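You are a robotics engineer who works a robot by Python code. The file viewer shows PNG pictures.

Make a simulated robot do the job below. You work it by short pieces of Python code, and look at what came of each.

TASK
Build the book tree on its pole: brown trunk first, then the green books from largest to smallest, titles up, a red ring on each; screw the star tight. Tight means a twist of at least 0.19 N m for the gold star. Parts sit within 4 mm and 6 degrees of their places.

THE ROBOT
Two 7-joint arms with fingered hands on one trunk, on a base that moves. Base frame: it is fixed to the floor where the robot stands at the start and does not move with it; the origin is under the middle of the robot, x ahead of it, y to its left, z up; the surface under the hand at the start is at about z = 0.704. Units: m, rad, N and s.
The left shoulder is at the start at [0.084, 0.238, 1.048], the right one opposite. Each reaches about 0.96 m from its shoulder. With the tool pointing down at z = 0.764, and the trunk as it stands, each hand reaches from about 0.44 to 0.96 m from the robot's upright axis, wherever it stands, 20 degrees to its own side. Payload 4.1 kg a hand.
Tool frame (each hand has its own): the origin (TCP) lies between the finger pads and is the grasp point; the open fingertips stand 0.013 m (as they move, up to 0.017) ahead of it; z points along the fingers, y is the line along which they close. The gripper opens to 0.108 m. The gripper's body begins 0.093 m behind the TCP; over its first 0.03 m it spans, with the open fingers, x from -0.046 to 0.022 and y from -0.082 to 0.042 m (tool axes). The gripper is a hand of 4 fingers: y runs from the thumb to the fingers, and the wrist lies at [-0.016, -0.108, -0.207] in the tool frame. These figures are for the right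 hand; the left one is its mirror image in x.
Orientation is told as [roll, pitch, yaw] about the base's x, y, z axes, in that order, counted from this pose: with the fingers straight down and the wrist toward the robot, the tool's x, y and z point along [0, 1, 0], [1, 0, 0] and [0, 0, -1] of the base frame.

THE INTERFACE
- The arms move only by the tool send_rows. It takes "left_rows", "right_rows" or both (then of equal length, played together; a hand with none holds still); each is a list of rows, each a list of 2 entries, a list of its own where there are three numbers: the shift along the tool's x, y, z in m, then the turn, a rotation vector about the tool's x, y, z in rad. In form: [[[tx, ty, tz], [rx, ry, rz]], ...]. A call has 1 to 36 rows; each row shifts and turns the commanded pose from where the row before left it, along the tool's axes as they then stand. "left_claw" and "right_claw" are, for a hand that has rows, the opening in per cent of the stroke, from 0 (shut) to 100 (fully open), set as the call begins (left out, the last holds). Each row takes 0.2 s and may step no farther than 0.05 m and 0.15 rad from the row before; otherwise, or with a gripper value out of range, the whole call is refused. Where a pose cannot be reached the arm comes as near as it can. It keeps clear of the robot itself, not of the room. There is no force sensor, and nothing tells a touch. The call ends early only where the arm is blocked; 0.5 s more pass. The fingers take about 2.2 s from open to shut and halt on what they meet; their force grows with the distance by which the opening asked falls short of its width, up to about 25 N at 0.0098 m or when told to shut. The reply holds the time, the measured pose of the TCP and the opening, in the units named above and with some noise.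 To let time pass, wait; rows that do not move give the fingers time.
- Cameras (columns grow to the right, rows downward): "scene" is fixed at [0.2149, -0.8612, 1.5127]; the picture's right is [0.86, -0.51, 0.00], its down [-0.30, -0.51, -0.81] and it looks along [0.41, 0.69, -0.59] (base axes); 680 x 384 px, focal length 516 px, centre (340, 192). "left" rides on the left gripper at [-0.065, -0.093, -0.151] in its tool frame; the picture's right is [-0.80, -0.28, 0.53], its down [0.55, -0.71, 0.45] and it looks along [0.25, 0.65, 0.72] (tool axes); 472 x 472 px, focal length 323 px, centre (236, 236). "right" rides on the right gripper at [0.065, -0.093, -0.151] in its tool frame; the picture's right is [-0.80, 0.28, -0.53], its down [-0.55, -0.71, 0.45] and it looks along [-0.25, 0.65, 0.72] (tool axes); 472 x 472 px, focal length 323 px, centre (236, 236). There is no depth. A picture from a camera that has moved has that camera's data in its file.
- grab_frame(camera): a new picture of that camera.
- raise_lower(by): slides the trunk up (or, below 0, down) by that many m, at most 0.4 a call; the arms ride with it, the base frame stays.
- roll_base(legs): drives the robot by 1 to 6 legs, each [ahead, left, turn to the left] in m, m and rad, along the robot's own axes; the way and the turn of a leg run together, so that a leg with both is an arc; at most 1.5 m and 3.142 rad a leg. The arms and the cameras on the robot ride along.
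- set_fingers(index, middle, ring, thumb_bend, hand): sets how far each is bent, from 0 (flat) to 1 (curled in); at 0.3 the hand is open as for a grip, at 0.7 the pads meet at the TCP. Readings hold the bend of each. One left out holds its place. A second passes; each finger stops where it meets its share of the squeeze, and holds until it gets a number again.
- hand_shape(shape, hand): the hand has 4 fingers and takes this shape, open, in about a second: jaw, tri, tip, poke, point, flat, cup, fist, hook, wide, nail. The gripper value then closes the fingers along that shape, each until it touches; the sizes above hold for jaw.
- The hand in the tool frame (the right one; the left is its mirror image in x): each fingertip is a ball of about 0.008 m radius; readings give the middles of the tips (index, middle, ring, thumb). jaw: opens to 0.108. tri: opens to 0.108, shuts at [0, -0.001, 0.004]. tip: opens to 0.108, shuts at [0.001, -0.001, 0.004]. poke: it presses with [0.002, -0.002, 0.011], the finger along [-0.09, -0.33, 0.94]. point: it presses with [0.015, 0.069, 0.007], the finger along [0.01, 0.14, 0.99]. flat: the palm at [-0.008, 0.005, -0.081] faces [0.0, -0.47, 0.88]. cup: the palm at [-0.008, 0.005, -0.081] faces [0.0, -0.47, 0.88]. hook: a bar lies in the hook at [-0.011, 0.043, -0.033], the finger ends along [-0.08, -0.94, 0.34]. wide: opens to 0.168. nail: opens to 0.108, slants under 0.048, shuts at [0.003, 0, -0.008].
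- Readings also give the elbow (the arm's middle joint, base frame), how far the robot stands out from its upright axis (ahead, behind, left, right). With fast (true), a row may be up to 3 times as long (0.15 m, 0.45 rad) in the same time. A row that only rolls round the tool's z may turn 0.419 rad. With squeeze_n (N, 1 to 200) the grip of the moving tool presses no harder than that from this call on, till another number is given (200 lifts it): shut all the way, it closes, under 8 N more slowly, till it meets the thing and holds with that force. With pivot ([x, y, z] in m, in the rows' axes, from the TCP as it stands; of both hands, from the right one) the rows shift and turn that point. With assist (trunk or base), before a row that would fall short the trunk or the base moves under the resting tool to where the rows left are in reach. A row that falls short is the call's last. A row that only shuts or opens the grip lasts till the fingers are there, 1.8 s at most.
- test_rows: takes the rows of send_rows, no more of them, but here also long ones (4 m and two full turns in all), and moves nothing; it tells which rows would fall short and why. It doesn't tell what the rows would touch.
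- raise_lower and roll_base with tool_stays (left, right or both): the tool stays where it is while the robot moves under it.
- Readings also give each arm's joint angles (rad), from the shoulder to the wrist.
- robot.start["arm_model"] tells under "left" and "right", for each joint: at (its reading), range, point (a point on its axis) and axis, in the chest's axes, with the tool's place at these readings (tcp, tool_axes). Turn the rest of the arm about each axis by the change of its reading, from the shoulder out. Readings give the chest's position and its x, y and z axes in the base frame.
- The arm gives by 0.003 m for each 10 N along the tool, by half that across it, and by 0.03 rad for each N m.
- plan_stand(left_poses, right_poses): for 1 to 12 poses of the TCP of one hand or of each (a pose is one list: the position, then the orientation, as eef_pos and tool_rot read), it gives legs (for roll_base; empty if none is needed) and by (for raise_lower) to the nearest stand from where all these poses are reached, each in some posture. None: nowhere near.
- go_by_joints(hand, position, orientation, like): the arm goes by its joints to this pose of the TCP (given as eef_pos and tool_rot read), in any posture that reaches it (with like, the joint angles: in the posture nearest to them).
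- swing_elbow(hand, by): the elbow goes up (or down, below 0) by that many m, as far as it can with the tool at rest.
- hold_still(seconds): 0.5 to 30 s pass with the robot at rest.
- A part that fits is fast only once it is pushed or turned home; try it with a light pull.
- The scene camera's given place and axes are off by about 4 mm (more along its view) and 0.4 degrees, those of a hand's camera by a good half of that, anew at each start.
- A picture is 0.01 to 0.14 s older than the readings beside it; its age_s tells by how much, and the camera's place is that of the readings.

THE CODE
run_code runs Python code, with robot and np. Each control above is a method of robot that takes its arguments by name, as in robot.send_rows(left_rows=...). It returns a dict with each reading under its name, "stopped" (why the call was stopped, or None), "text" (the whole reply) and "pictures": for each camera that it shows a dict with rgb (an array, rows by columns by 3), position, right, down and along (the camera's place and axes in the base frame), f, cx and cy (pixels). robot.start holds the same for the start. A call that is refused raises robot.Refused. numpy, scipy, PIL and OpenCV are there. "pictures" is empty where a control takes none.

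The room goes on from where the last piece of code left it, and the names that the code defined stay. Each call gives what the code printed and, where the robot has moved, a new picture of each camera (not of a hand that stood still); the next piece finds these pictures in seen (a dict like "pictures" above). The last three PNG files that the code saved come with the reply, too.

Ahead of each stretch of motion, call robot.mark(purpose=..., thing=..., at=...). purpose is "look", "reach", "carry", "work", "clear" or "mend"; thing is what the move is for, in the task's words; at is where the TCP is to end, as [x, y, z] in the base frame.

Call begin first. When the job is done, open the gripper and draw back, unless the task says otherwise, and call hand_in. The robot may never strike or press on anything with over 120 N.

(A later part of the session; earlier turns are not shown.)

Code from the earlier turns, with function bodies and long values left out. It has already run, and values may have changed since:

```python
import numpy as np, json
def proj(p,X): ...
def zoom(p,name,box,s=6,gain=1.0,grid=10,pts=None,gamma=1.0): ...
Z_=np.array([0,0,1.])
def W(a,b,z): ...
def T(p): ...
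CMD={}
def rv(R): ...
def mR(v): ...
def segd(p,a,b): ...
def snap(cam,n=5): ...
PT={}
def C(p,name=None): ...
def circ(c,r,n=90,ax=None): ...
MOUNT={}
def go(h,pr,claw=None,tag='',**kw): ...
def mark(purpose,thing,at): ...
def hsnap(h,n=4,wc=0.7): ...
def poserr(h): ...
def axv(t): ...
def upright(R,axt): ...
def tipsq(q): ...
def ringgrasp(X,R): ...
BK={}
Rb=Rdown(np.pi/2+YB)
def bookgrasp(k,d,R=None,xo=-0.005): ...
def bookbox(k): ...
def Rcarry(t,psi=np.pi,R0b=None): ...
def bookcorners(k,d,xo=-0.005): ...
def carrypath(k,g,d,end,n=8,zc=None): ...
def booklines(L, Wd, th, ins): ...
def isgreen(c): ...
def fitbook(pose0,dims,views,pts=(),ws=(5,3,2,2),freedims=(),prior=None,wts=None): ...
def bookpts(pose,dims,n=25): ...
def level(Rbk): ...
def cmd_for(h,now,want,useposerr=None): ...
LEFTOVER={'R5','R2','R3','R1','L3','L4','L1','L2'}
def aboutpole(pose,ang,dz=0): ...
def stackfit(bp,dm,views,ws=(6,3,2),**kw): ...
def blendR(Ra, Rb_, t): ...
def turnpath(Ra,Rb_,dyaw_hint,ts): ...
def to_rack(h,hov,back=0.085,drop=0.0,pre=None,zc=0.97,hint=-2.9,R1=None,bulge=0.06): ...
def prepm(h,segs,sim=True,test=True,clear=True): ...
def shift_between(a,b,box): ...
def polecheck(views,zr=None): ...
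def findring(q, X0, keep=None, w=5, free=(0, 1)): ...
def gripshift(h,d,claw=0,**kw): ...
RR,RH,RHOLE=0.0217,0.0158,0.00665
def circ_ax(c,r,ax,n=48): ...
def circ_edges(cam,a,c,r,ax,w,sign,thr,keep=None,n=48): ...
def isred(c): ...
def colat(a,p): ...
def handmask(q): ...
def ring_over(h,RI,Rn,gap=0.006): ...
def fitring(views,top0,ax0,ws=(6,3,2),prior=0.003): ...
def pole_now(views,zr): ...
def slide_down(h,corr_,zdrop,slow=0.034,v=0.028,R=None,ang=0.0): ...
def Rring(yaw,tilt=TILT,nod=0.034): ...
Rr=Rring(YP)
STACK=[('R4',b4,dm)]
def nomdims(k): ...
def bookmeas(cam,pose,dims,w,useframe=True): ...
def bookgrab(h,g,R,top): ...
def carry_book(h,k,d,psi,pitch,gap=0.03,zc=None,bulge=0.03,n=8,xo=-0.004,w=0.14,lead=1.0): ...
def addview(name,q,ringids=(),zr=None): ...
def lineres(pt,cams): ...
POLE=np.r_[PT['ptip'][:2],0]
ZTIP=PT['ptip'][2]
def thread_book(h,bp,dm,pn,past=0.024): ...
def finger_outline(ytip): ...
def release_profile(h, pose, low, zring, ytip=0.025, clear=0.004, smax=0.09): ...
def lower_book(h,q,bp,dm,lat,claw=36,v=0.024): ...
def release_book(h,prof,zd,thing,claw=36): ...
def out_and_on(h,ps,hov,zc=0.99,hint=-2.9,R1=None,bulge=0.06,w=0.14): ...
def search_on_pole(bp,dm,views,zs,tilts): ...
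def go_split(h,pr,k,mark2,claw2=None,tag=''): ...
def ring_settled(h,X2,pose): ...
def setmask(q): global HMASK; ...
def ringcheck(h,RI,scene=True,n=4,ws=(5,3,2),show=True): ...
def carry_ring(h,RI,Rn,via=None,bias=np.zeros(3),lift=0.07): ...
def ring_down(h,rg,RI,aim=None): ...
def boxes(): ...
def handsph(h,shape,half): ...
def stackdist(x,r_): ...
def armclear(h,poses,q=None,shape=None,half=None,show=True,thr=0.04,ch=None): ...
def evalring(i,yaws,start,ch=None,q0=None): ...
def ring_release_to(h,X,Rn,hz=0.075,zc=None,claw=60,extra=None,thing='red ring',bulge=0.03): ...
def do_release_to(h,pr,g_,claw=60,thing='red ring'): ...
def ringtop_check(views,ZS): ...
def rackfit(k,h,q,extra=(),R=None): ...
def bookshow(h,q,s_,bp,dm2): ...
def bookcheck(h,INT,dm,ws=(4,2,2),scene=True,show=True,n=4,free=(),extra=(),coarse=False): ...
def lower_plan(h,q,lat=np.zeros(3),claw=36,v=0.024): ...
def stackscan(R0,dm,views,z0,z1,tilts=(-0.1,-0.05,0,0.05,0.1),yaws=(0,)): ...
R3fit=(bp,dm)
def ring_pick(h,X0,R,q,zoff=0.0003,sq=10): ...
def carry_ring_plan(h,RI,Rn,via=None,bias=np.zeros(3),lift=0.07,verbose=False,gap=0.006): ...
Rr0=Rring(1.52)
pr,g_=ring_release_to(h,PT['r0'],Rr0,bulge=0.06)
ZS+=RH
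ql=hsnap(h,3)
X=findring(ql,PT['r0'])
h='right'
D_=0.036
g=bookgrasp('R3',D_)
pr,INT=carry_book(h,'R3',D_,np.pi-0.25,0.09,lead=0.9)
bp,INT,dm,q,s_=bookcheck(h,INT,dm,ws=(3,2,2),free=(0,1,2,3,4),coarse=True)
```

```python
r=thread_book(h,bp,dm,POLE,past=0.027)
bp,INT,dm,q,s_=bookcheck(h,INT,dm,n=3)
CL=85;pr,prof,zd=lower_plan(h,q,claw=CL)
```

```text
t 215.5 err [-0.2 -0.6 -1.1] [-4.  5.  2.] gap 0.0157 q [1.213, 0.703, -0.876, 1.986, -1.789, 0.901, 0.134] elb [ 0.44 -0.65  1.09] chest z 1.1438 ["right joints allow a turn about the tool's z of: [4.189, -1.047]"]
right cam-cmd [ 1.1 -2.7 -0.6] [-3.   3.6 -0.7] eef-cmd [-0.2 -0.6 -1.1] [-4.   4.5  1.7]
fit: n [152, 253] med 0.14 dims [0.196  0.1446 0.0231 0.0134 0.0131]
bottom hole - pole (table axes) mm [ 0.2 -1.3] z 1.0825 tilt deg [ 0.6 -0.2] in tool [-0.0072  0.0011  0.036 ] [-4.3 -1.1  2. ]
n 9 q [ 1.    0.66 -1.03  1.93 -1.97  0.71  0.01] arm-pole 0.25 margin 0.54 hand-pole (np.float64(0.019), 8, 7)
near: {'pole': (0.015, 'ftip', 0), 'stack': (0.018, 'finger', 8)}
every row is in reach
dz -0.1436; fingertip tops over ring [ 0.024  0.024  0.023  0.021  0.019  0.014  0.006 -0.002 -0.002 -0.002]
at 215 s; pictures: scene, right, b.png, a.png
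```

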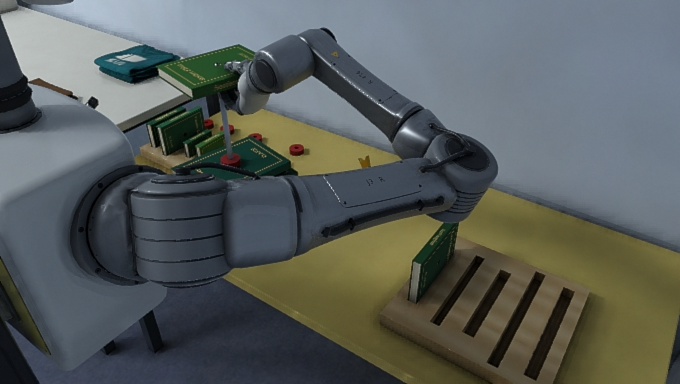

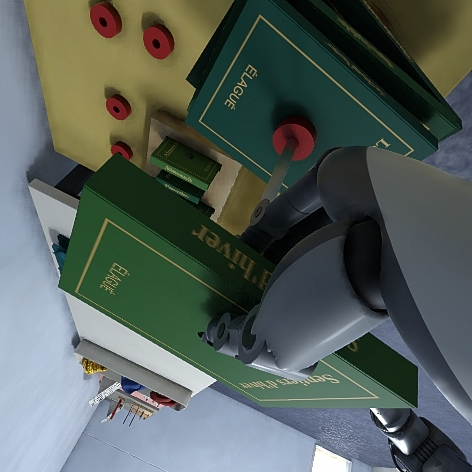

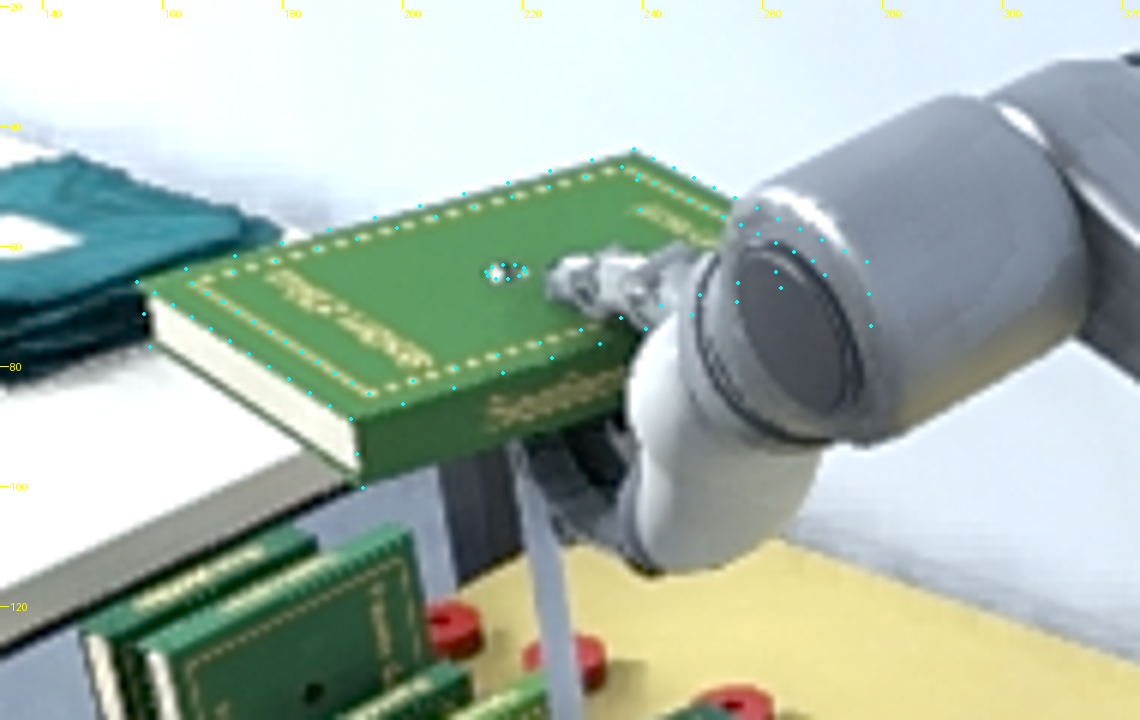

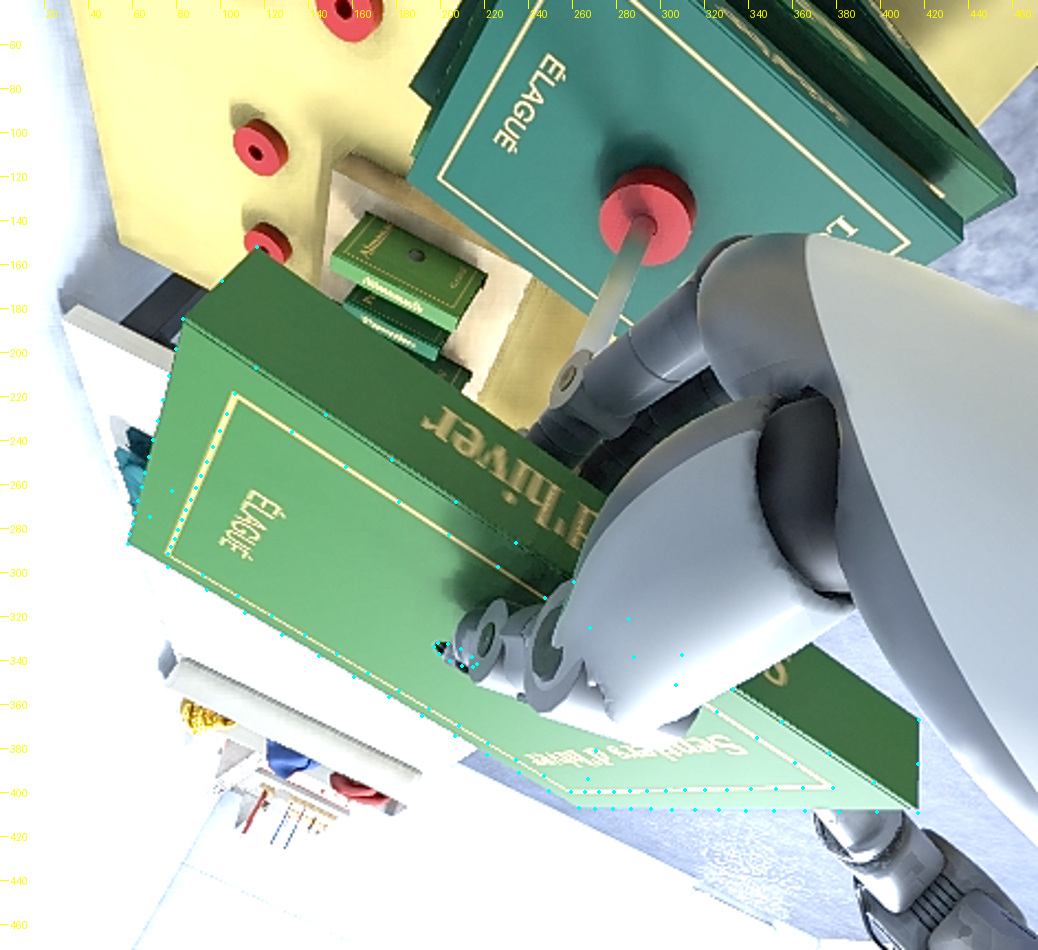

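```python
r=go(h,pr,tag='book down')
assert poserr(h)<0.005
bp,INT,dm,q,s_=bookcheck(h,INT,dm,n=2)
ps=release_book(h,prof,zd,'green book (4th largest)',claw=CL)
dmR3=dm
q=hsnap(h,2);s_=snap('scene',2)
b_=stackscan(level(bp[1]),dm,[C(q),C(s_)],ZS,ZS+0.04)
zoom(q,'a.png',(0,0,472,472),2,2.0,gamma=0.7,grid=20,pts=proj(C(q),bookpts(b_,dm,14)))
BK['R1']['c'][1]=-0.5855;BK['R1']['top']=0.840
D_=0.031;g=bookgrasp('R1',D_)
pr=out_and_on(h,ps,g+(D_+0.025)*Z_,zc=0.97)
```

```text
t 217.8 err [-1.6 -0.7 -0.6] [-2.  4.  2.] gap 0.0157 q [0.984, 0.663, -1.023, 1.943, -1.981, 0.726, 0.019] elb [ 0.4  -0.66  1.  ] chest z 1.1434 ["right joints allow a turn about the tool's z of: [4.363, -0.698]"]
right cam-cmd [-0.9 -1.8  1.3] [-3.9  5.4 -1.6] eef-cmd [-1.6 -0.7 -0.6] [-2.   3.9  1.7]
fit: n [230, 251] med 0.19 dims [0.196  0.1446 0.0231 0.0134 0.0131]
bottom hole - pole (table axes) mm [-0.6 -0.6] z 0.9398 tilt deg [ 0.4 -0.1] in tool [-0.0069  0.0012  0.036 ] [-4.5 -0.8  1.8]
t 220.1 err [-1.8 -0.1 -1.5] [-3.  6. -0.] gap 0.095 q [0.981, 0.665, -1.023, 1.944, -1.981, 0.724, 0.017] elb [ 0.4  -0.66  1.  ] chest z 1.1433 ["right joints allow a turn about the tool's z of: [4.363, -0.698]"]
out path [(6, 0), (18, -1), (30, -3), (39, -5), (47, -7), (55, -13), (63, -20), (64, -22)]
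right cam-cmd [-1.5 -2.1 -1.2] [-2.7  6.5 -0.4] eef-cmd [-1.8 -0.1 -1.5] [-2.8  6.2 -0.2]
[(230, np.float64(0.898), -0.1), (199, np.float64(0.901), -0.05), (198, np.float64(0.901), -0.1)]
fit: n [140, 143] med 0.17 dims [0.196  0.1446 0.0231 0.0134 0.0131]
centre - pole mm [0.  0.6] bottom 0.8965 top 0.9196 tilt [3.4 4.3]
n 36 q [ 0.86  1.21 -0.95  1.38 -1.05  1.26  1.73] margin 0.27 hand-pole (np.float64(0.025), 0, 7)
near: {'pole': (0.019, 'ftip', 0), 'stack': (0.002, 'ftip', 7), 'R1': (0.039, 'ttip', 34)}
every row is in reach
at 220 s; pictures: scene, right, b.png, a.png
```

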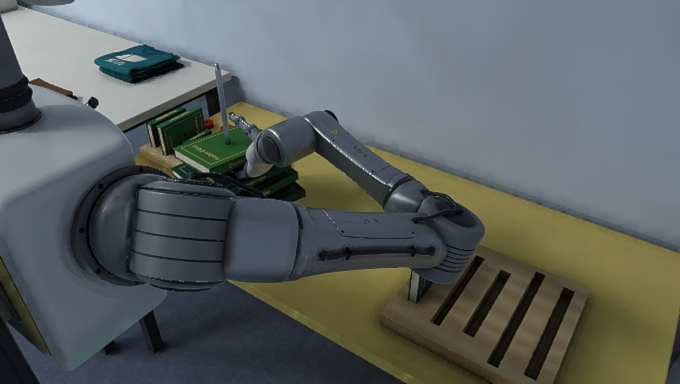

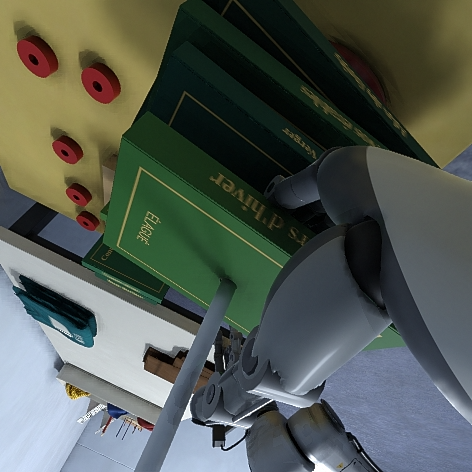

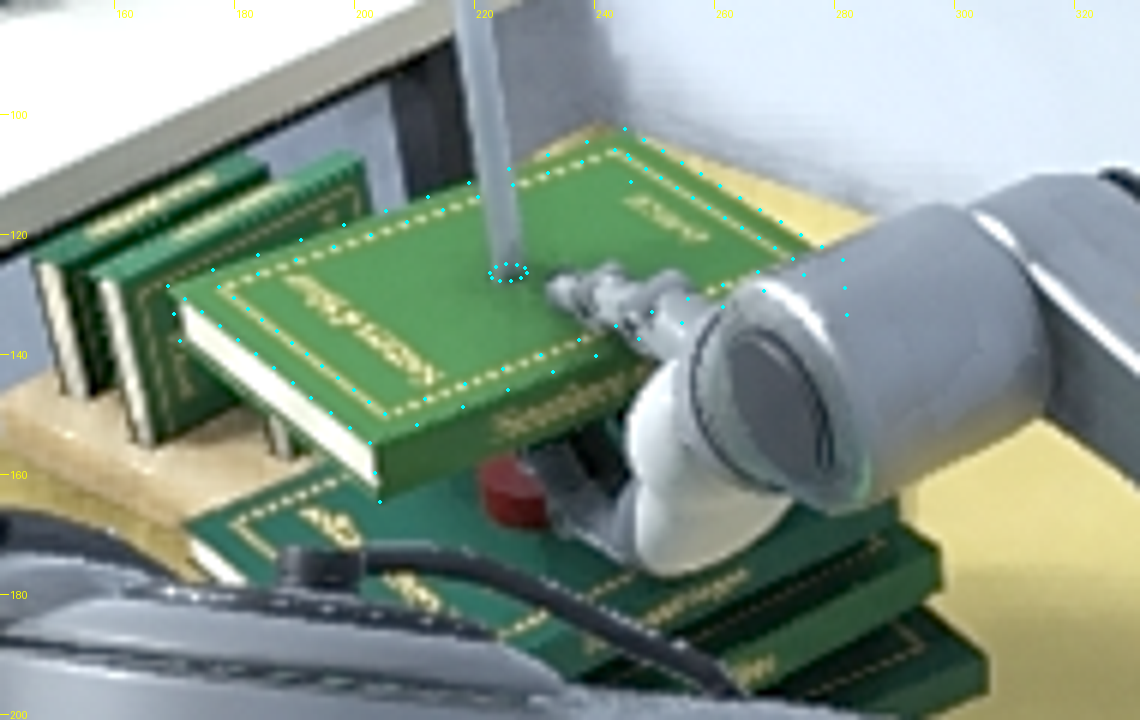

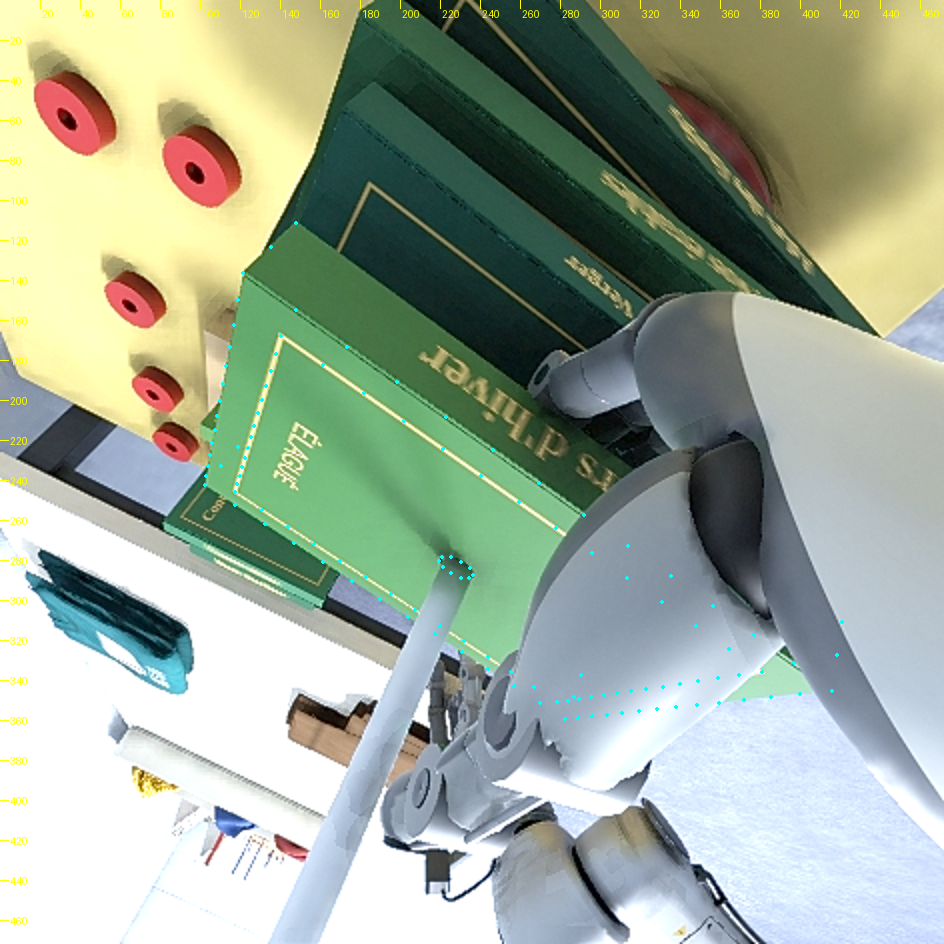

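```python
def out_path(h,prof,zd,d):
    p,R=CMD[h];send=d+0.013
    ss=[0.006,0.018]+[s for s in(0.030,0.040) if s<send-0.004]+[send]
    zz=[np.interp(s-0.002,prof[:,0],prof[:,1])-prof[0,1] for s in ss]
    ps=[(p-s*zd+z*Z_,R) for s,z in zip(ss,zz)];ps+=[(ps[-1][0]-0.012*zd,R),(ps[-1][0]-0.03*zd,R)]
    print('out path',[(round(s*1000),round(z*1000)) for s,z in zip(ss,zz)]);return ps
ps=out_path(h,prof,zd,0.036)
pr=out_and_on(h,ps,g+(D_+0.025)*Z_,zc=0.97)
r=go_split(h,pr,len(ps),('reach','green book (5th largest)',g),claw2=35)
q=hsnap(h,3);s_=snap('scene',3)
b3=stackscan(level(b_[1]),dmR3,[C(s_),C(q)],ZS-0.003,ZS+0.012,tilts=(-0.05,0,0.05),yaws=(-0.06,0,0.06))
u=proj(C(s_),b3[0]);x0=int(max(0,u[0]-85));y0=int(max(0,u[1]-50))
zoom(s_,'b.png',(x0,y0,x0+190,y0+120),6,1.6,gamma=0.7,grid=20,pts=proj(C(s_),bookpts(b3,dmR3,12)))
R1fit=rackfit('R1',h,q,[C(s_)])
```

```text
out path [(6, 0), (18, -1), (30, -3), (40, -5), (49, -8)]
n 33 q [ 0.87  1.21 -0.96  1.38 -1.04  1.26  1.73] margin 0.28 hand-pole (np.float64(0.025), 0, 7)
near: {'pole': (0.019, 'ftip', 0), 'stack': (0.003, 'finger', 4), 'R1': (0.039, 'ttip', 31)}
every row is in reach
t 222.1 err [-2.6 -0.4 -0.1] [-5.  1. -1.] gap 0.0935 q [0.892, 0.873, -1.018, 2.068, -1.874, 0.649, -0.096] elb [ 0.36 -0.74  1.01] chest z 1.1434 ["right joints allow a turn about the tool's z of: [4.538, -0.873]"]
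t 228.2 err [-1.9 -0.5 -2.2] [-2.  0. -1.] gap 0.0359 q [0.745, 1.131, -0.703, 1.382, -1.204, 1.381, 1.796] elb [ 0.29 -0.81  1.05] chest z 1.1395 ["right joints allow a turn about the tool's z of: [0.873, -5.061]"]
right cam-cmd [-2.2 -0.9 -0. ] [-4.2  1.8 -0.4] eef-cmd [-1.9 -0.5 -2.2] [-2.2  0.1 -0.8]
[(346, np.float64(0.88), 0), (335, np.float64(0.877), -0.05), (335, np.float64(0.88), -0.05)]
fit: n [261, 64] med 0.08 dims [0.196  0.1446 0.0231 0.0134 0.0131]
centre - pole mm [-0.  -0.9] bottom 0.8798 top 0.9030 tilt [0.2 0.1]
fit: n [179, 74] med 0.22 dims [0.1723 0.1293 0.0195 0.0117 0.0123]
centre [ 0.5854 -0.5858  0.7774] was [ 0.588  -0.5855  0.7754] top z 0.8420 rot [ 0.1  0.1 -0.2]
at 228 s; pictures: scene, right, b.png, a.png
```

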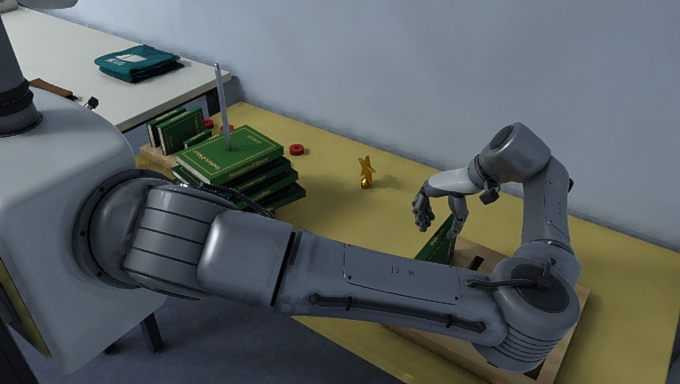

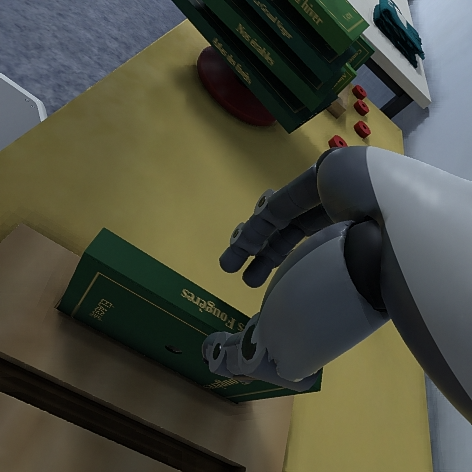

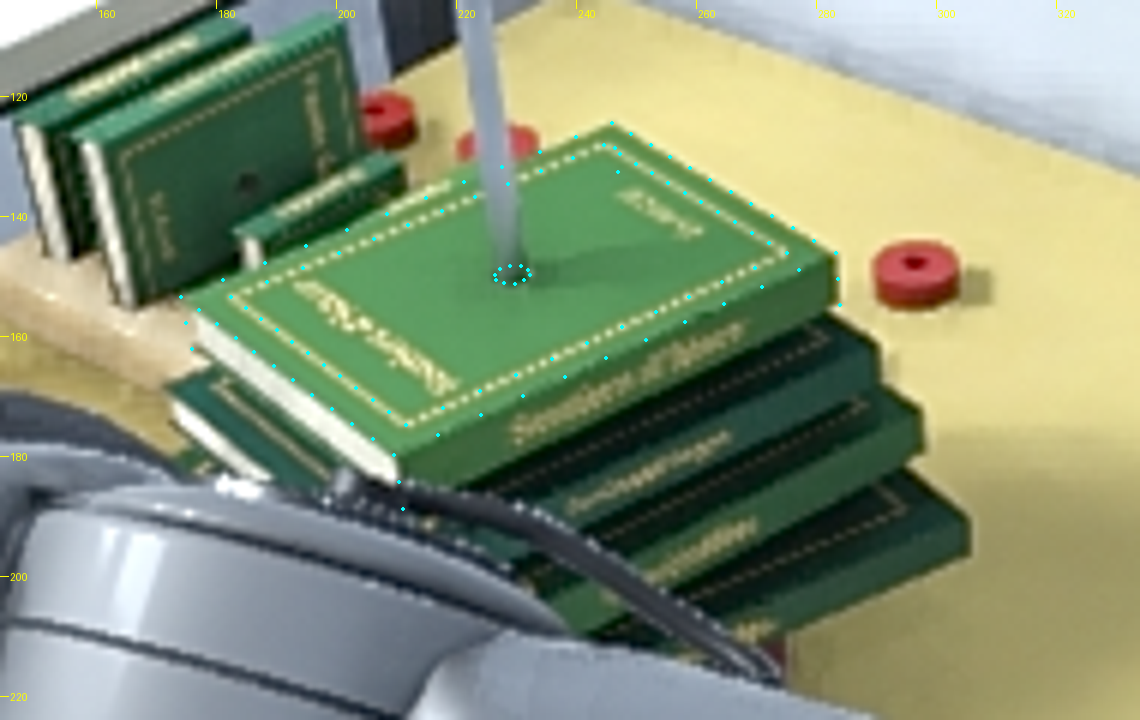

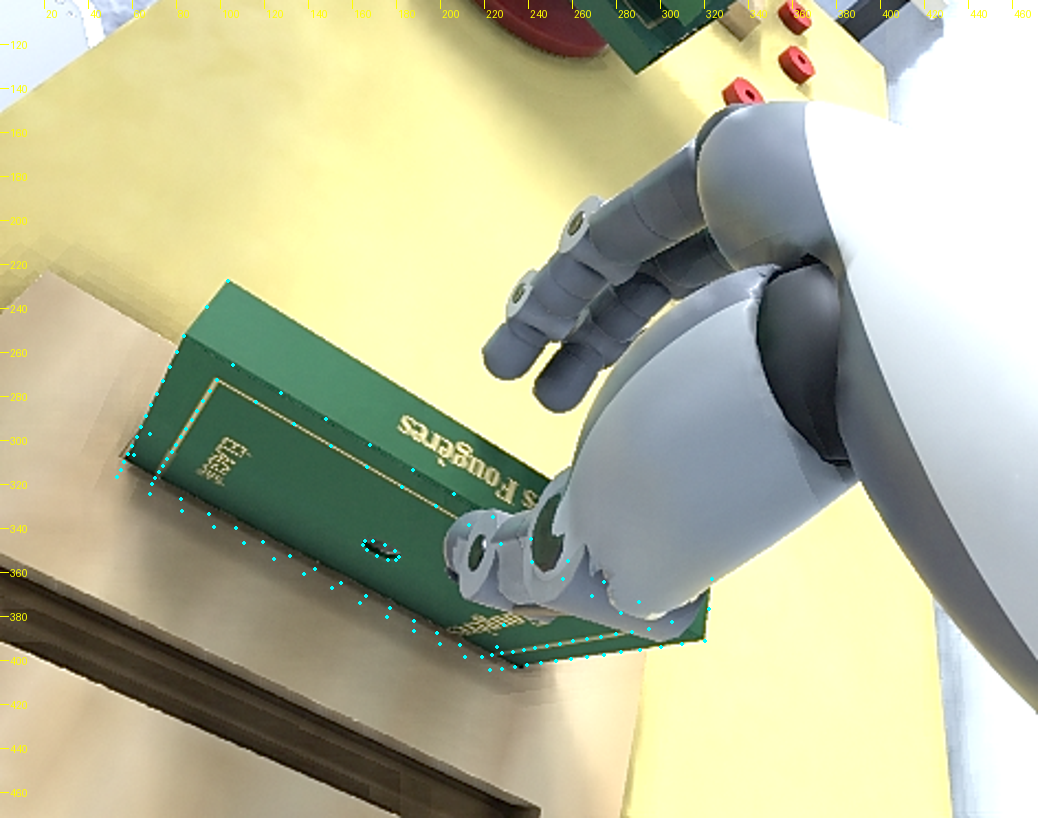

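```python
STACK.append(('R3',b3,dmR3));ZS=0.9029
h='left';ql=hsnap(h,3)
g_=ringgrasp(PT['r0'],Rr0);pr=prepm(h,[([(g_,Rr0)],dict(v=0.022,ramp=2))])
RI=ring_pick(h,PT['r0'],Rr0,ql,zoff=0.0008)
if RI is not None: pr=carry_ring_plan(h,RI,Rr,verbose=True,lift=0.11)
```

```text
left cam-cmd [-0.2  1.7  0.2] [-5.6 -0.6 -2.4] eef-cmd [-0.4  2.1  1.2] [-3.5  0.8 -1.2]
n 6 q [-0.36  0.91 -0.14  2.04 -0.01 -1.23  2.26] arm-pole 0.36 margin 0.32 hand-pole (np.float64(0.289), 5, 1)
near: {'table2': (0.018, 'index', 5)}
every row is in reach
ring at [0.2691 0.4762] moved mm [ 0.6 -0.2] n 48 med 0.06
t 230.3 err [0.1 0.3 1.5] [-4.  1. -1.] gap 0.0659 q [-0.37, 0.986, -0.202, 2.025, -0.012, -1.196, 2.365] elb [-0.02  0.29  0.94] chest z 1.1474 ["left joints allow a turn about the tool's z of: [6.283, -1.396]"]
left cam-cmd [-1.2  1.8  1.1] [-4.7 -2.3 -0.7] eef-cmd [0.1 0.3 1.5] [-3.5  0.8 -1.2]
tips z [0.7147 0.7166]
ring at [0.2683 0.4771] moved mm [-0.6  0.8] n 107 med 0.18
t 233.6 err [0.1 0.3 1.4] [-4.  1. -1.] gap 0.0357 q [-0.37, 0.986, -0.202, 2.025, -0.012, -1.196, 2.365] elb [-0.02  0.29  0.94] chest z 1.1474 ["left joints allow a turn about the tool's z of: [6.283, -1.396]"]
[-0.0011, 0.0223, 0.0042] [0.0022, -0.0299, 0.0028]
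left cam-cmd [-1.2  1.8  1. ] [-4.7 -2.1 -0.7] eef-cmd [0.1 0.3 1.4] [-3.5  0.8 -1.2]
ring at [0.2697 0.4739] moved mm [ 1.4 -3.2] n 76 med 0.15
in tool [ 0.0003 -0.0026  0.0012]
0 tcp [0.44 0.32 0.72] [-0.37  0.97 -0.19  2.03 -0.01 -1.21  2.34] e0.000 elb [-0.02  0.29  0.93] wr [0.31 0.23 0.89] pole 0.36
2 tcp [0.44 0.32 0.74] [-0.37  0.97 -0.14  2.08  0.02 -1.26  2.3 ] e0.000 elb [-0.02  0.29  0.93] wr [0.31 0.23 0.91] pole 0.36
4 tcp [0.44 0.32 0.78] [-0.38  1.   -0.06  2.16  0.1  -1.33  2.25] e0.000 elb [-0.02  0.29  0.94] wr [0.31 0.23 0.95] pole 0.36
6 tcp [0.44 0.31 0.85] [-0.43  1.08  0.08  2.3   0.25 -1.35  2.15] e0.000 elb [-0.02  0.31  0.98] wr [0.3  0.23 1.02] pole 0.36
8 tcp [0.45 0.27 0.88] [-0.49  1.16  0.18  2.37  0.4  -1.21  1.98] e0.000 elb [-0.03  0.32  1.01] wr [0.3  0.23 1.05] pole 0.37
10 tcp [0.46 0.24 0.91] [-0.54  1.24  0.3   2.41  0.6  -1.07  1.8 ] e0.000 elb [-0.03  0.34  1.05] wr [0.3  0.24 1.08] pole 0.38
12 tcp [0.46 0.21 0.95] [-0.58  1.34  0.42  2.41  0.85 -0.95  1.59] e0.000 elb [-0.02  0.35  1.09] wr [0.31 0.24 1.12] pole 0.37
14 tcp [0.47 0.18 0.98] [-0.6   1.45  0.53  2.39  1.16 -0.85  1.33] e0.000 elb [-0.    0.35  1.13] wr [0.33 0.25 1.15] pole 0.37
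16 tcp [0.47 0.14 1.01] [-0.54  1.56  0.59  2.34  1.51 -0.82  1.03] e0.000 elb [0.03 0.36 1.16] wr [0.35 0.25 1.18] pole 0.35
18 tcp [0.48 0.11 1.05] [-0.39  1.69  0.55  2.25  1.87 -0.83  0.71] e0.000 elb [0.06 0.36 1.2 ] wr [0.39 0.24 1.22] pole 0.34
20 tcp [0.49 0.08 1.08] [-0.21  2.    0.33  2.09  2.43 -0.75  0.21] e0.000 elb [0.11 0.32 1.31] wr [0.43 0.23 1.25] pole 0.34
22 tcp [0.49 0.05 1.11] [-0.54  2.19  0.66  1.89  2.78 -0.89 -0.17] e0.000 elb [0.15 0.28 1.35] wr [0.47 0.2  1.29] pole 0.33
24 tcp [ 0.51 -0.02  1.14] [-0.65  2.32  0.85  1.86  2.84 -0.88 -0.13] e0.000 elb [0.19 0.25 1.38] wr [0.5  0.14 1.31] pole 0.30
26 tcp [ 0.52 -0.09  1.14] [-0.74  2.42  0.98  1.89  2.8  -0.76 -0.02] e0.000 elb [0.22 0.23 1.39] wr [0.51 0.07 1.31] pole 0.26
27 tcp [ 0.52 -0.09  1.13] [-0.78  2.43  1.01  1.9   2.77 -0.73  0.  ] e0.000 elb [0.22 0.23 1.38] wr [0.51 0.07 1.3 ] pole 0.25
n 28 q [-0.78  2.43  1.01  1.9   2.77 -0.73  0.  ] margin 0.03 arm-pole 0.25 hand-pole (np.float64(0.029), 27, 6)
near: {'table2': (0.022, 'palm', 2), 'pole': (0.016, 'ttip', 27)}
every row is in reach
at 234 s; pictures: scene, left, a.png
```

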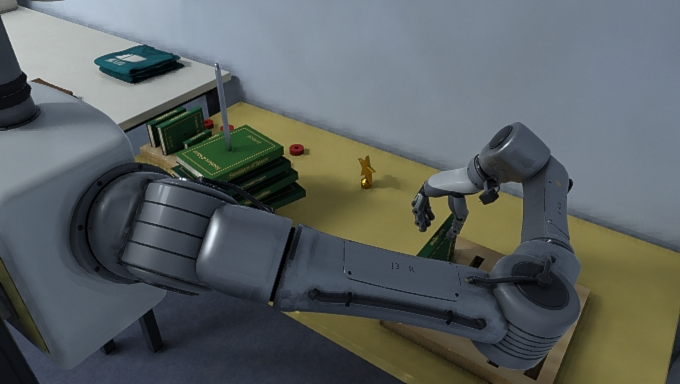

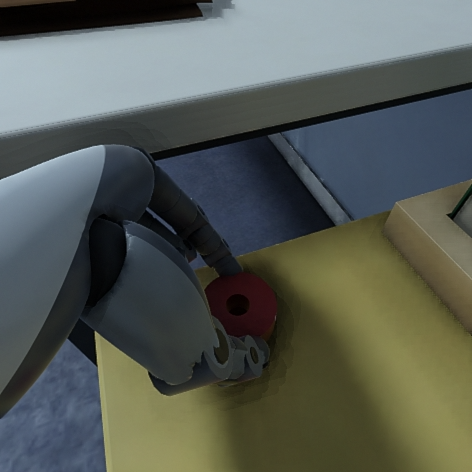

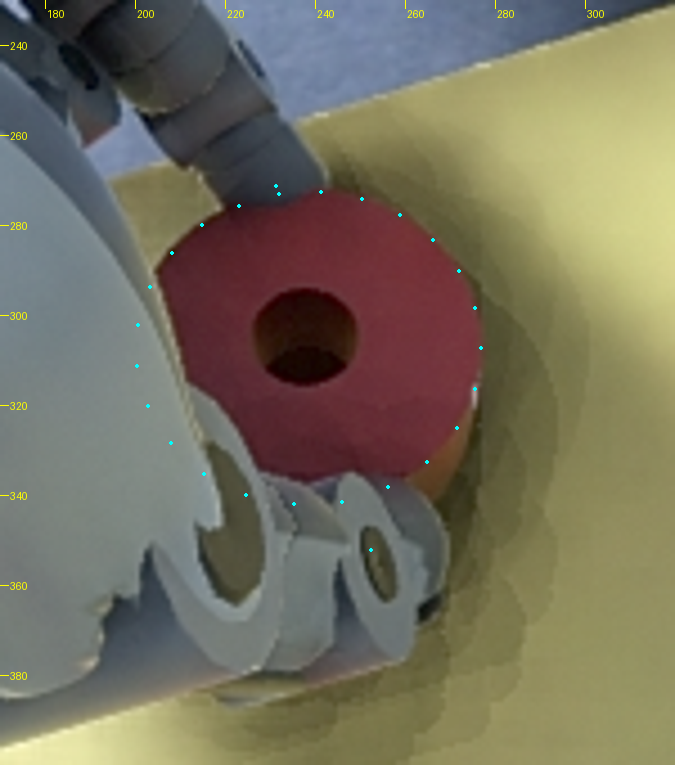

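```python
def blend(Ra,Rb_,t): return Ra@mR(t*rv(Ra.T@Rb_))
via=[(W(0.53,0.20,0.92),blend(Rr0,Rr,0.25)),(W(0.54,0.10,1.02),blend(Rr0,Rr,0.7))]
pr=carry_ring_plan(h,RI,Rr,via=via,verbose=True,lift=0.09)
```

```text
0 tcp [0.44 0.32 0.72] [-0.37  0.97 -0.19  2.03 -0.01 -1.21  2.34] e0.000 elb [-0.02  0.29  0.93] wr [0.31 0.23 0.89] pole 0.36
2 tcp [0.44 0.32 0.74] [-0.37  0.97 -0.14  2.08  0.02 -1.26  2.3 ] e0.000 elb [-0.02  0.29  0.93] wr [0.31 0.23 0.91] pole 0.36
4 tcp [0.44 0.32 0.78] [-0.38  1.   -0.06  2.16  0.1  -1.33  2.25] e0.000 elb [-0.02  0.29  0.94] wr [0.31 0.23 0.95] pole 0.36
6 tcp [0.47 0.29 0.84] [-0.33  1.08 -0.01  2.28  0.24 -1.37  2.15] e0.000 elb [0.   0.31 0.97] wr [0.32 0.21 1.01] pole 0.34
8 tcp [0.5  0.24 0.89] [-0.22  1.17 -0.02  2.34  0.4  -1.35  2.03] e0.000 elb [0.04 0.33 0.99] wr [0.35 0.19 1.06] pole 0.31
10 tcp [0.53 0.19 0.93] [-0.11  1.26 -0.02  2.36  0.59 -1.26  1.89] e0.000 elb [0.07 0.34 1.03] wr [0.37 0.19 1.1 ] pole 0.30
12 tcp [0.53 0.17 0.95] [-0.12  1.35  0.05  2.35  0.8  -1.1   1.68] e0.000 elb [0.07 0.35 1.06] wr [0.38 0.2  1.12] pole 0.30
14 tcp [0.54 0.14 0.98] [-0.09  1.45  0.08  2.32  1.06 -0.96  1.43] e0.000 elb [0.08 0.36 1.1 ] wr [0.39 0.21 1.15] pole 0.30
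16 tcp [0.54 0.12 1.  ] [ 0.03  1.54  0.05  2.26  1.38 -0.87  1.13] e0.000 elb [0.1  0.36 1.13] wr [0.42 0.22 1.17] pole 0.30
18 tcp [0.54 0.09 1.03] [ 0.25  1.55 -0.04  2.17  1.7  -0.94  0.8 ] e0.000 elb [0.13 0.36 1.15] wr [0.45 0.22 1.2 ] pole 0.30
20 tcp [0.54 0.07 1.07] [ 0.5   1.48 -0.1   2.07  1.91 -1.15  0.56] e0.000 elb [0.18 0.35 1.14] wr [0.48 0.22 1.24] pole 0.31
22 tcp [0.53 0.04 1.11] [ 0.73  1.37 -0.17  1.95  2.05 -1.37  0.41] e0.000 elb [0.23 0.33 1.13] wr [0.51 0.2  1.28] pole 0.32
24 tcp [ 0.53 -0.02  1.14] [ 0.91  1.29 -0.25  2.01  2.04 -1.39  0.54] e0.000 elb [0.28 0.31 1.14] wr [0.52 0.14 1.31] pole 0.30
26 tcp [ 0.52 -0.09  1.14] [ 0.99  1.21 -0.34  2.12  1.94 -1.32  0.7 ] e0.000 elb [0.31 0.29 1.14] wr [0.51 0.07 1.31] pole 0.26
27 tcp [ 0.52 -0.09  1.13] [ 0.98  1.21 -0.36  2.13  1.92 -1.31  0.71] e0.000 elb [0.31 0.29 1.13] wr [0.51 0.07 1.3 ] pole 0.25
n 28 q [ 0.98  1.21 -0.36  2.13  1.92 -1.31  0.71] margin 0.16 arm-pole 0.25 hand-pole (np.float64(0.029), 27, 6)
near: {'table2': (0.022, 'palm', 2), 'pole': (0.016, 'ttip', 27)}
every row is in reach
at 234 s; pictures: scene
```

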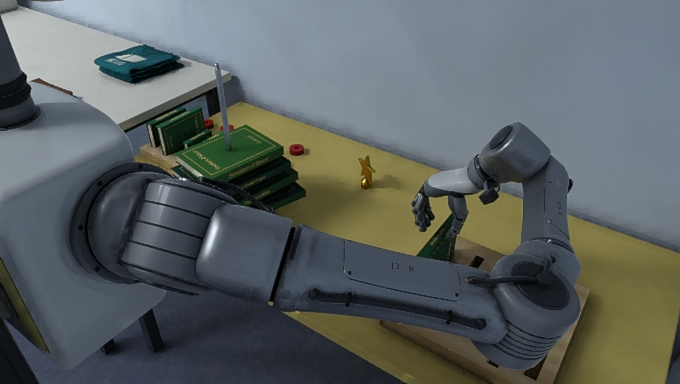

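```python
mark('carry','red ring',np.r_[pr[0][-1][0][:2],ZS+RH])
r=go(h,pr,tag='ring over')
rg,RI,q,s_=ringcheck(h,RI)
```

```text
t 239.9 err [ 1.7 -0.7  0.5] [ 4.  6. -2.] gap 0.0354 q [0.991, 1.222, -0.367, 2.149, 1.927, -1.297, 0.714] elb [0.3  0.29 1.14] chest z 1.1457 ["left joints allow a turn about the tool's z of: [2.094, -2.967]"]
left cam-cmd [ 1.3 -1.3  0.3] [ 2.6  7.  -3.2] eef-cmd [ 1.7 -0.7  0.5] [ 3.6  6.3 -2.2]
ring fit n [67, 48, 18, 53] med 0.11
bottom hole - pole mm [ 0.2 -0.1] z 1.1158 tilt [0.5 0.5] in tool [-0.0001 -0.0037 -0.001 ] [-0.518 -0.044 -0.854]
at 240 s; pictures: scene, left, a.png, b.png
```

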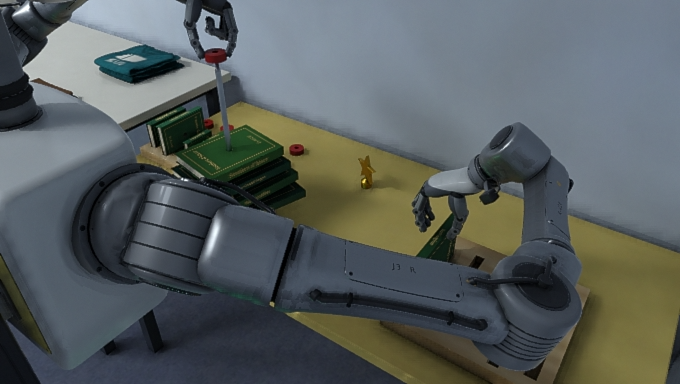

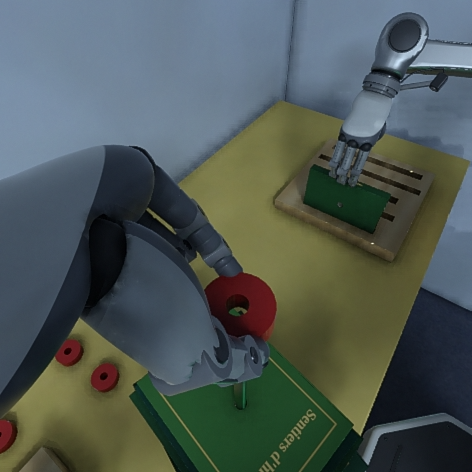

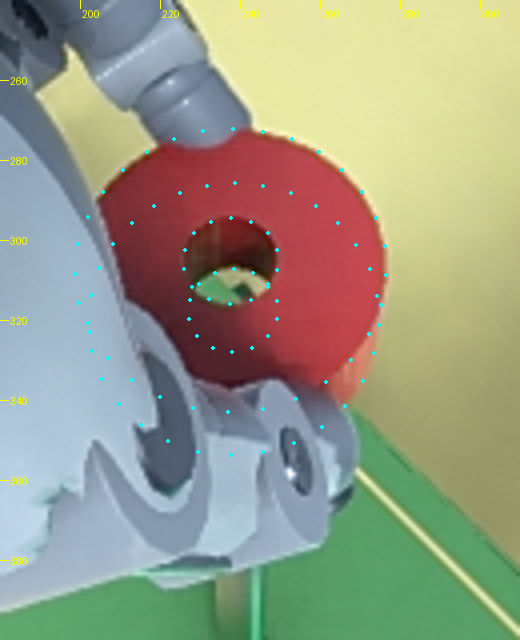

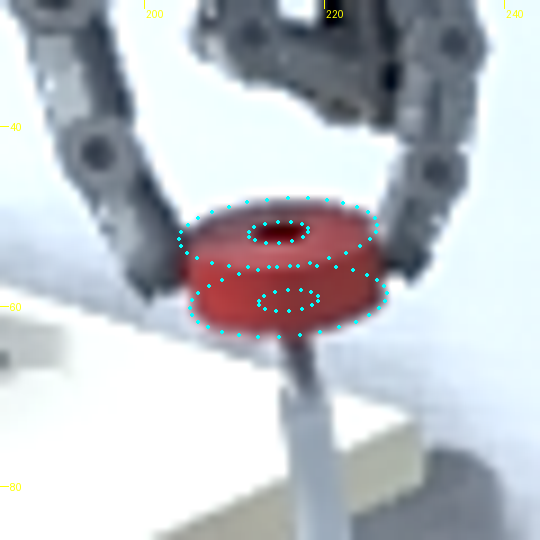

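```python
rg,RI,q,s_=ring_down(h,rg,RI)
evalring(7,(-0.9,-0.7,-0.5,-0.3,-0.1,0.1),CMD[h])
for yaw in (-0.65,-0.4):
    print(yaw);
    try: pr,g_=ring_release_to(h,PT['r7'],Rring(yaw),bulge=0.0)
    except AssertionError as e: print(e)
print([T(p).round(2) for p,R in pr[0]])
```

```text
near: {'pole': (0.008, 'ttip', 4), 'stack': (0.004, 'ttip', 14)}
t 243.4 err [0.6 0.3 1.1] [ 2.  6. -3.] gap 0.0343 q [0.62, 1.136, -0.552, 2.21, 1.578, -1.042, 0.536] elb [0.26 0.3  1.03] chest z 1.1453 ["left joints allow a turn about the tool's z of: [3.316, -3.142]"]
left cam-cmd [ 1.   1.5 -0. ] [ 1.5  5.9 -2.5] eef-cmd [0.6 0.3 1.1] [ 2.4  5.5 -3.2]
ring fit n [63, 42, 0] med 0.09
bottom hole - pole mm [-0.5  1.9] z 0.9060 tilt [ 1.1 -0.2] in tool [-0.0007 -0.0042 -0.0018] [-0.523 -0.027 -0.852]
ring 7 yaw -0.9 [ 1.19  0.38 -0.47  0.11  1.58 -1.43 -0.98] m 0.08 err 0.039 near: {'pole': (0.032, 'elbow', 0)}
ring 7 yaw -0.7 [ 1.11  0.43 -0.45  0.28  1.6  -1.31 -0.77] m 0.24 err 0.011 near: {}
ring 7 yaw -0.5 [ 0.9   0.6  -0.62  0.83  1.67 -1.07 -0.32] m 0.33 err 0.000 near: {'L1': (0.03, 'flange', 0)}
ring 7 yaw -0.3 [ 0.79  0.68 -0.67  1.1   1.52 -0.88  0.04] m 0.33 err 0.000 near: {'L1': (0.02, 'flange', 0)}
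ring 7 yaw -0.1 [ 0.71  0.73 -0.73  1.28  1.28 -0.73  0.45] m 0.33 err 0.000 near: {'L1': (0.021, 'flange', 0), 'stack': (0.037, 'cam', 0)}
ring 7 yaw 0.1 [ 0.65  0.74 -0.75  1.4   0.94 -0.69  0.88] m 0.33 err 0.000 near: {'stack': (0.021, 'cam', 0), 'L1': (0.029, 'flange', 0)}
-0.65
n 13 q [ 0.99  0.65 -0.62  0.84  1.72 -1.25 -0.36] arm-pole 0.14 margin 0.32 hand-pole (np.float64(0.021), 0, 6)
near: {'pole': (0.009, 'ttip', 0), 'stack': (0.013, 'ttip', 0)}
every row is in reach
-0.4
n 13 q [ 0.86  0.75 -0.65  1.17  1.59 -1.02  0.04] arm-pole 0.14 margin 0.32 hand-pole (np.float64(0.021), 0, 6)
near: {'pole': (0.009, 'ttip', 0), 'stack': (0.013, 'ttip', 0)}
every row is in reach
[array([ 0.52, -0.09,  0.93]), array([ 0.53, -0.08,  0.95]), array([ 0.55, -0.06,  0.98]), array([ 0.58, -0.05,  0.98]), array([ 0.62, -0.05,  0.97]), array([ 0.65, -0.04,  0.97]), array([ 0.68, -0.03,  0.95]), array([ 0.7 , -0.03,  0.92]), array([ 0.71, -0.03,  0.89]), array([ 0.73, -0.03,  0.86]), array([ 0.74, -0.02,  0.83]), array([ 0.75, -0.02,  0.8 ]), array([ 0.75, -0.02,  0.79])]
at 243 s; pictures: scene, left, a.png
```

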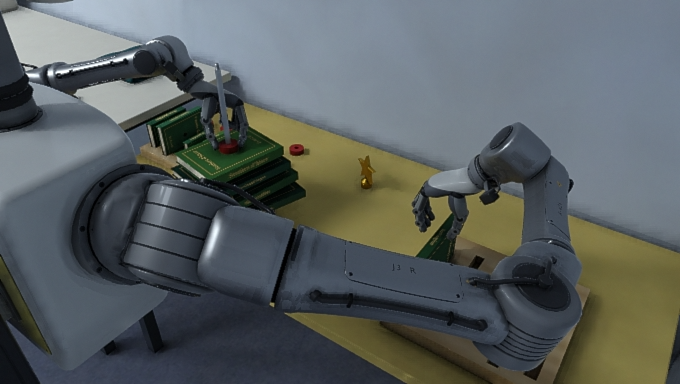

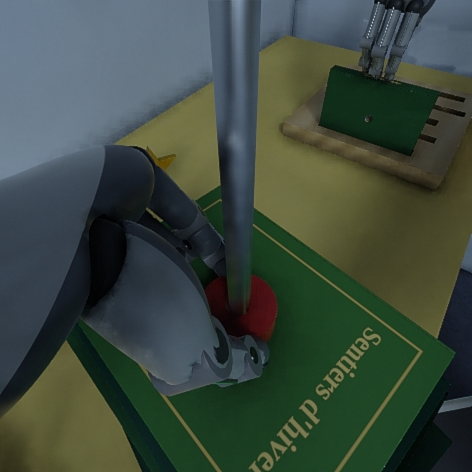

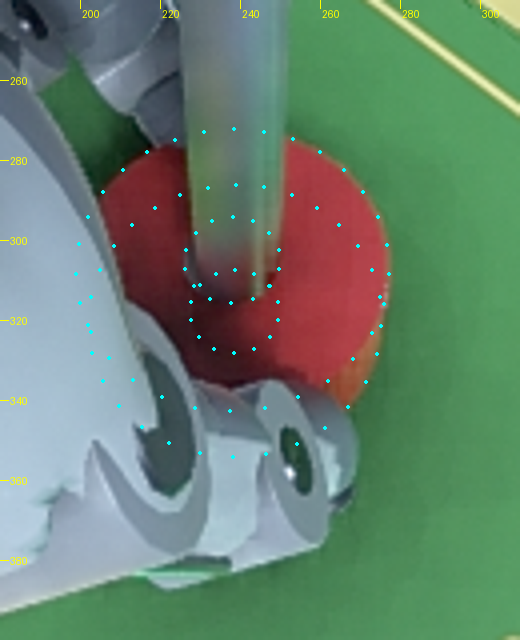

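```python
def densify(h,poses,k=4):
    out=[];p0,R0_=CMD[h]
    for p,R in poses:
        for t in np.arange(1,k+1)/k: out.append((p0+t*(p-p0),blend(R0_,R,t)))
        p0,R0_=p,R
    return out
def poled(h,poses,shape,half):
    HS=handsph(h,shape,half)+[('cam',MOUNT[h][0],0.025)]
    return np.array([min(segd(p+R@x,POLE+0.72*Z_,POLE+ZTIP*Z_)-r-0.006 for n,x,r in HS) for p,R in poses])
Rr7=Rring(-0.4)
pr,g_=ring_release_to(h,PT['r7'],Rr7,bulge=0.0)
print(poled(h,densify(h,pr[0]),'tip',0.033).round(3))
armclear(h,densify(h,pr[0]),half=0.033,thr=0.06)
```

```text
n 13 q [ 0.86  0.75 -0.65  1.17  1.59 -1.02  0.04] arm-pole 0.14 margin 0.32 hand-pole (np.float64(0.021), 0, 6)
near: {'pole': (0.009, 'ttip', 0), 'stack': (0.013, 'ttip', 0)}
every row is in reach
[0.015 0.017 0.018 0.02  0.023 0.025 0.026 0.028 0.029 0.031 0.034 0.038 0.04  0.044 0.048 0.054 0.059 0.065 0.071 0.078 0.085 0.092 0.099 0.106 0.11  0.114
 0.118 0.123 0.126 0.129 0.132 0.135 0.138 0.141 0.143 0.146 0.149 0.152 0.154 0.157 0.16  0.163 0.166 0.169 0.171 0.173 0.175 0.177 0.178 0.179 0.18  0.18 ]
near: {'pole': (0.015, 'curl', 0), 'stack': (0.006, 'itip', 0)}
at 243 s; pictures: scene
```

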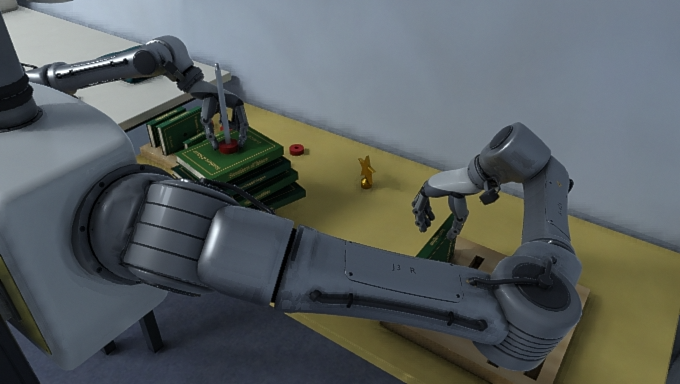

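```python
r=do_release_to(h,pr,g_);ZS+=RH
ql=hsnap(h,3);s_=snap('scene',3);ringtop_check([C(s_)],ZS);X=findring(ql,PT['r7'])
zoom(ql,'a.png',(0,0,472,472),2,1.8,gamma=0.7,grid=20,pts=proj(C(ql),np.vstack([circ(X,RR,24),tipsq(ql)])))
print(ZS)
h='right';q=hsnap(h,3);bp,dm=rackfit('R1',h,q,[C(s_)]);print(np.linalg.norm(bp[0]-R1fit[0][0]))
```

```text
t 244.9 err [0.5 0.5 0.9] [ 2.  6. -3.] gap 0.0683 q [0.618, 1.136, -0.552, 2.211, 1.576, -1.042, 0.538] elb [0.26 0.3  1.03] chest z 1.1453 ["left joints allow a turn about the tool's z of: [3.316, -3.142]"]
t 248.0 err [0.5 0.2 0.8] [ 1.  3. -5.] gap 0.0681 q [0.853, 0.757, -0.651, 1.187, 1.59, -1.019, 0.04] elb [0.37 0.18 0.99] chest z 1.1461 ["left joints allow a turn about the tool's z of: [0.524, -1.92]"]
left cam-cmd [2.5 0.7 0.1] [-2.   3.4 -4.4] eef-cmd [0.5 0.2 0.8] [ 0.9  3.  -5.2]
ring at [0.6962 0.2921] moved mm [ 0.3 -0.2] n 49 med 0.07
0.9187000000000001
right cam-cmd [-2.3 -1.  -0.1] [-3.7  1.6  0. ] eef-cmd [-2.1 -0.6 -2.4] [-2.2  0.1  1.2]
fit: n [178, 71] med 0.22 dims [0.1723 0.1293 0.0195 0.0117 0.0123]
centre [ 0.5854 -0.5857  0.7775] was [ 0.588  -0.5855  0.7754] top z 0.8421 rot [ 0.1  0.1 -0.2]
0.00011738776721779437
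at 248 s; pictures: scene, left, c.png, a.png
```

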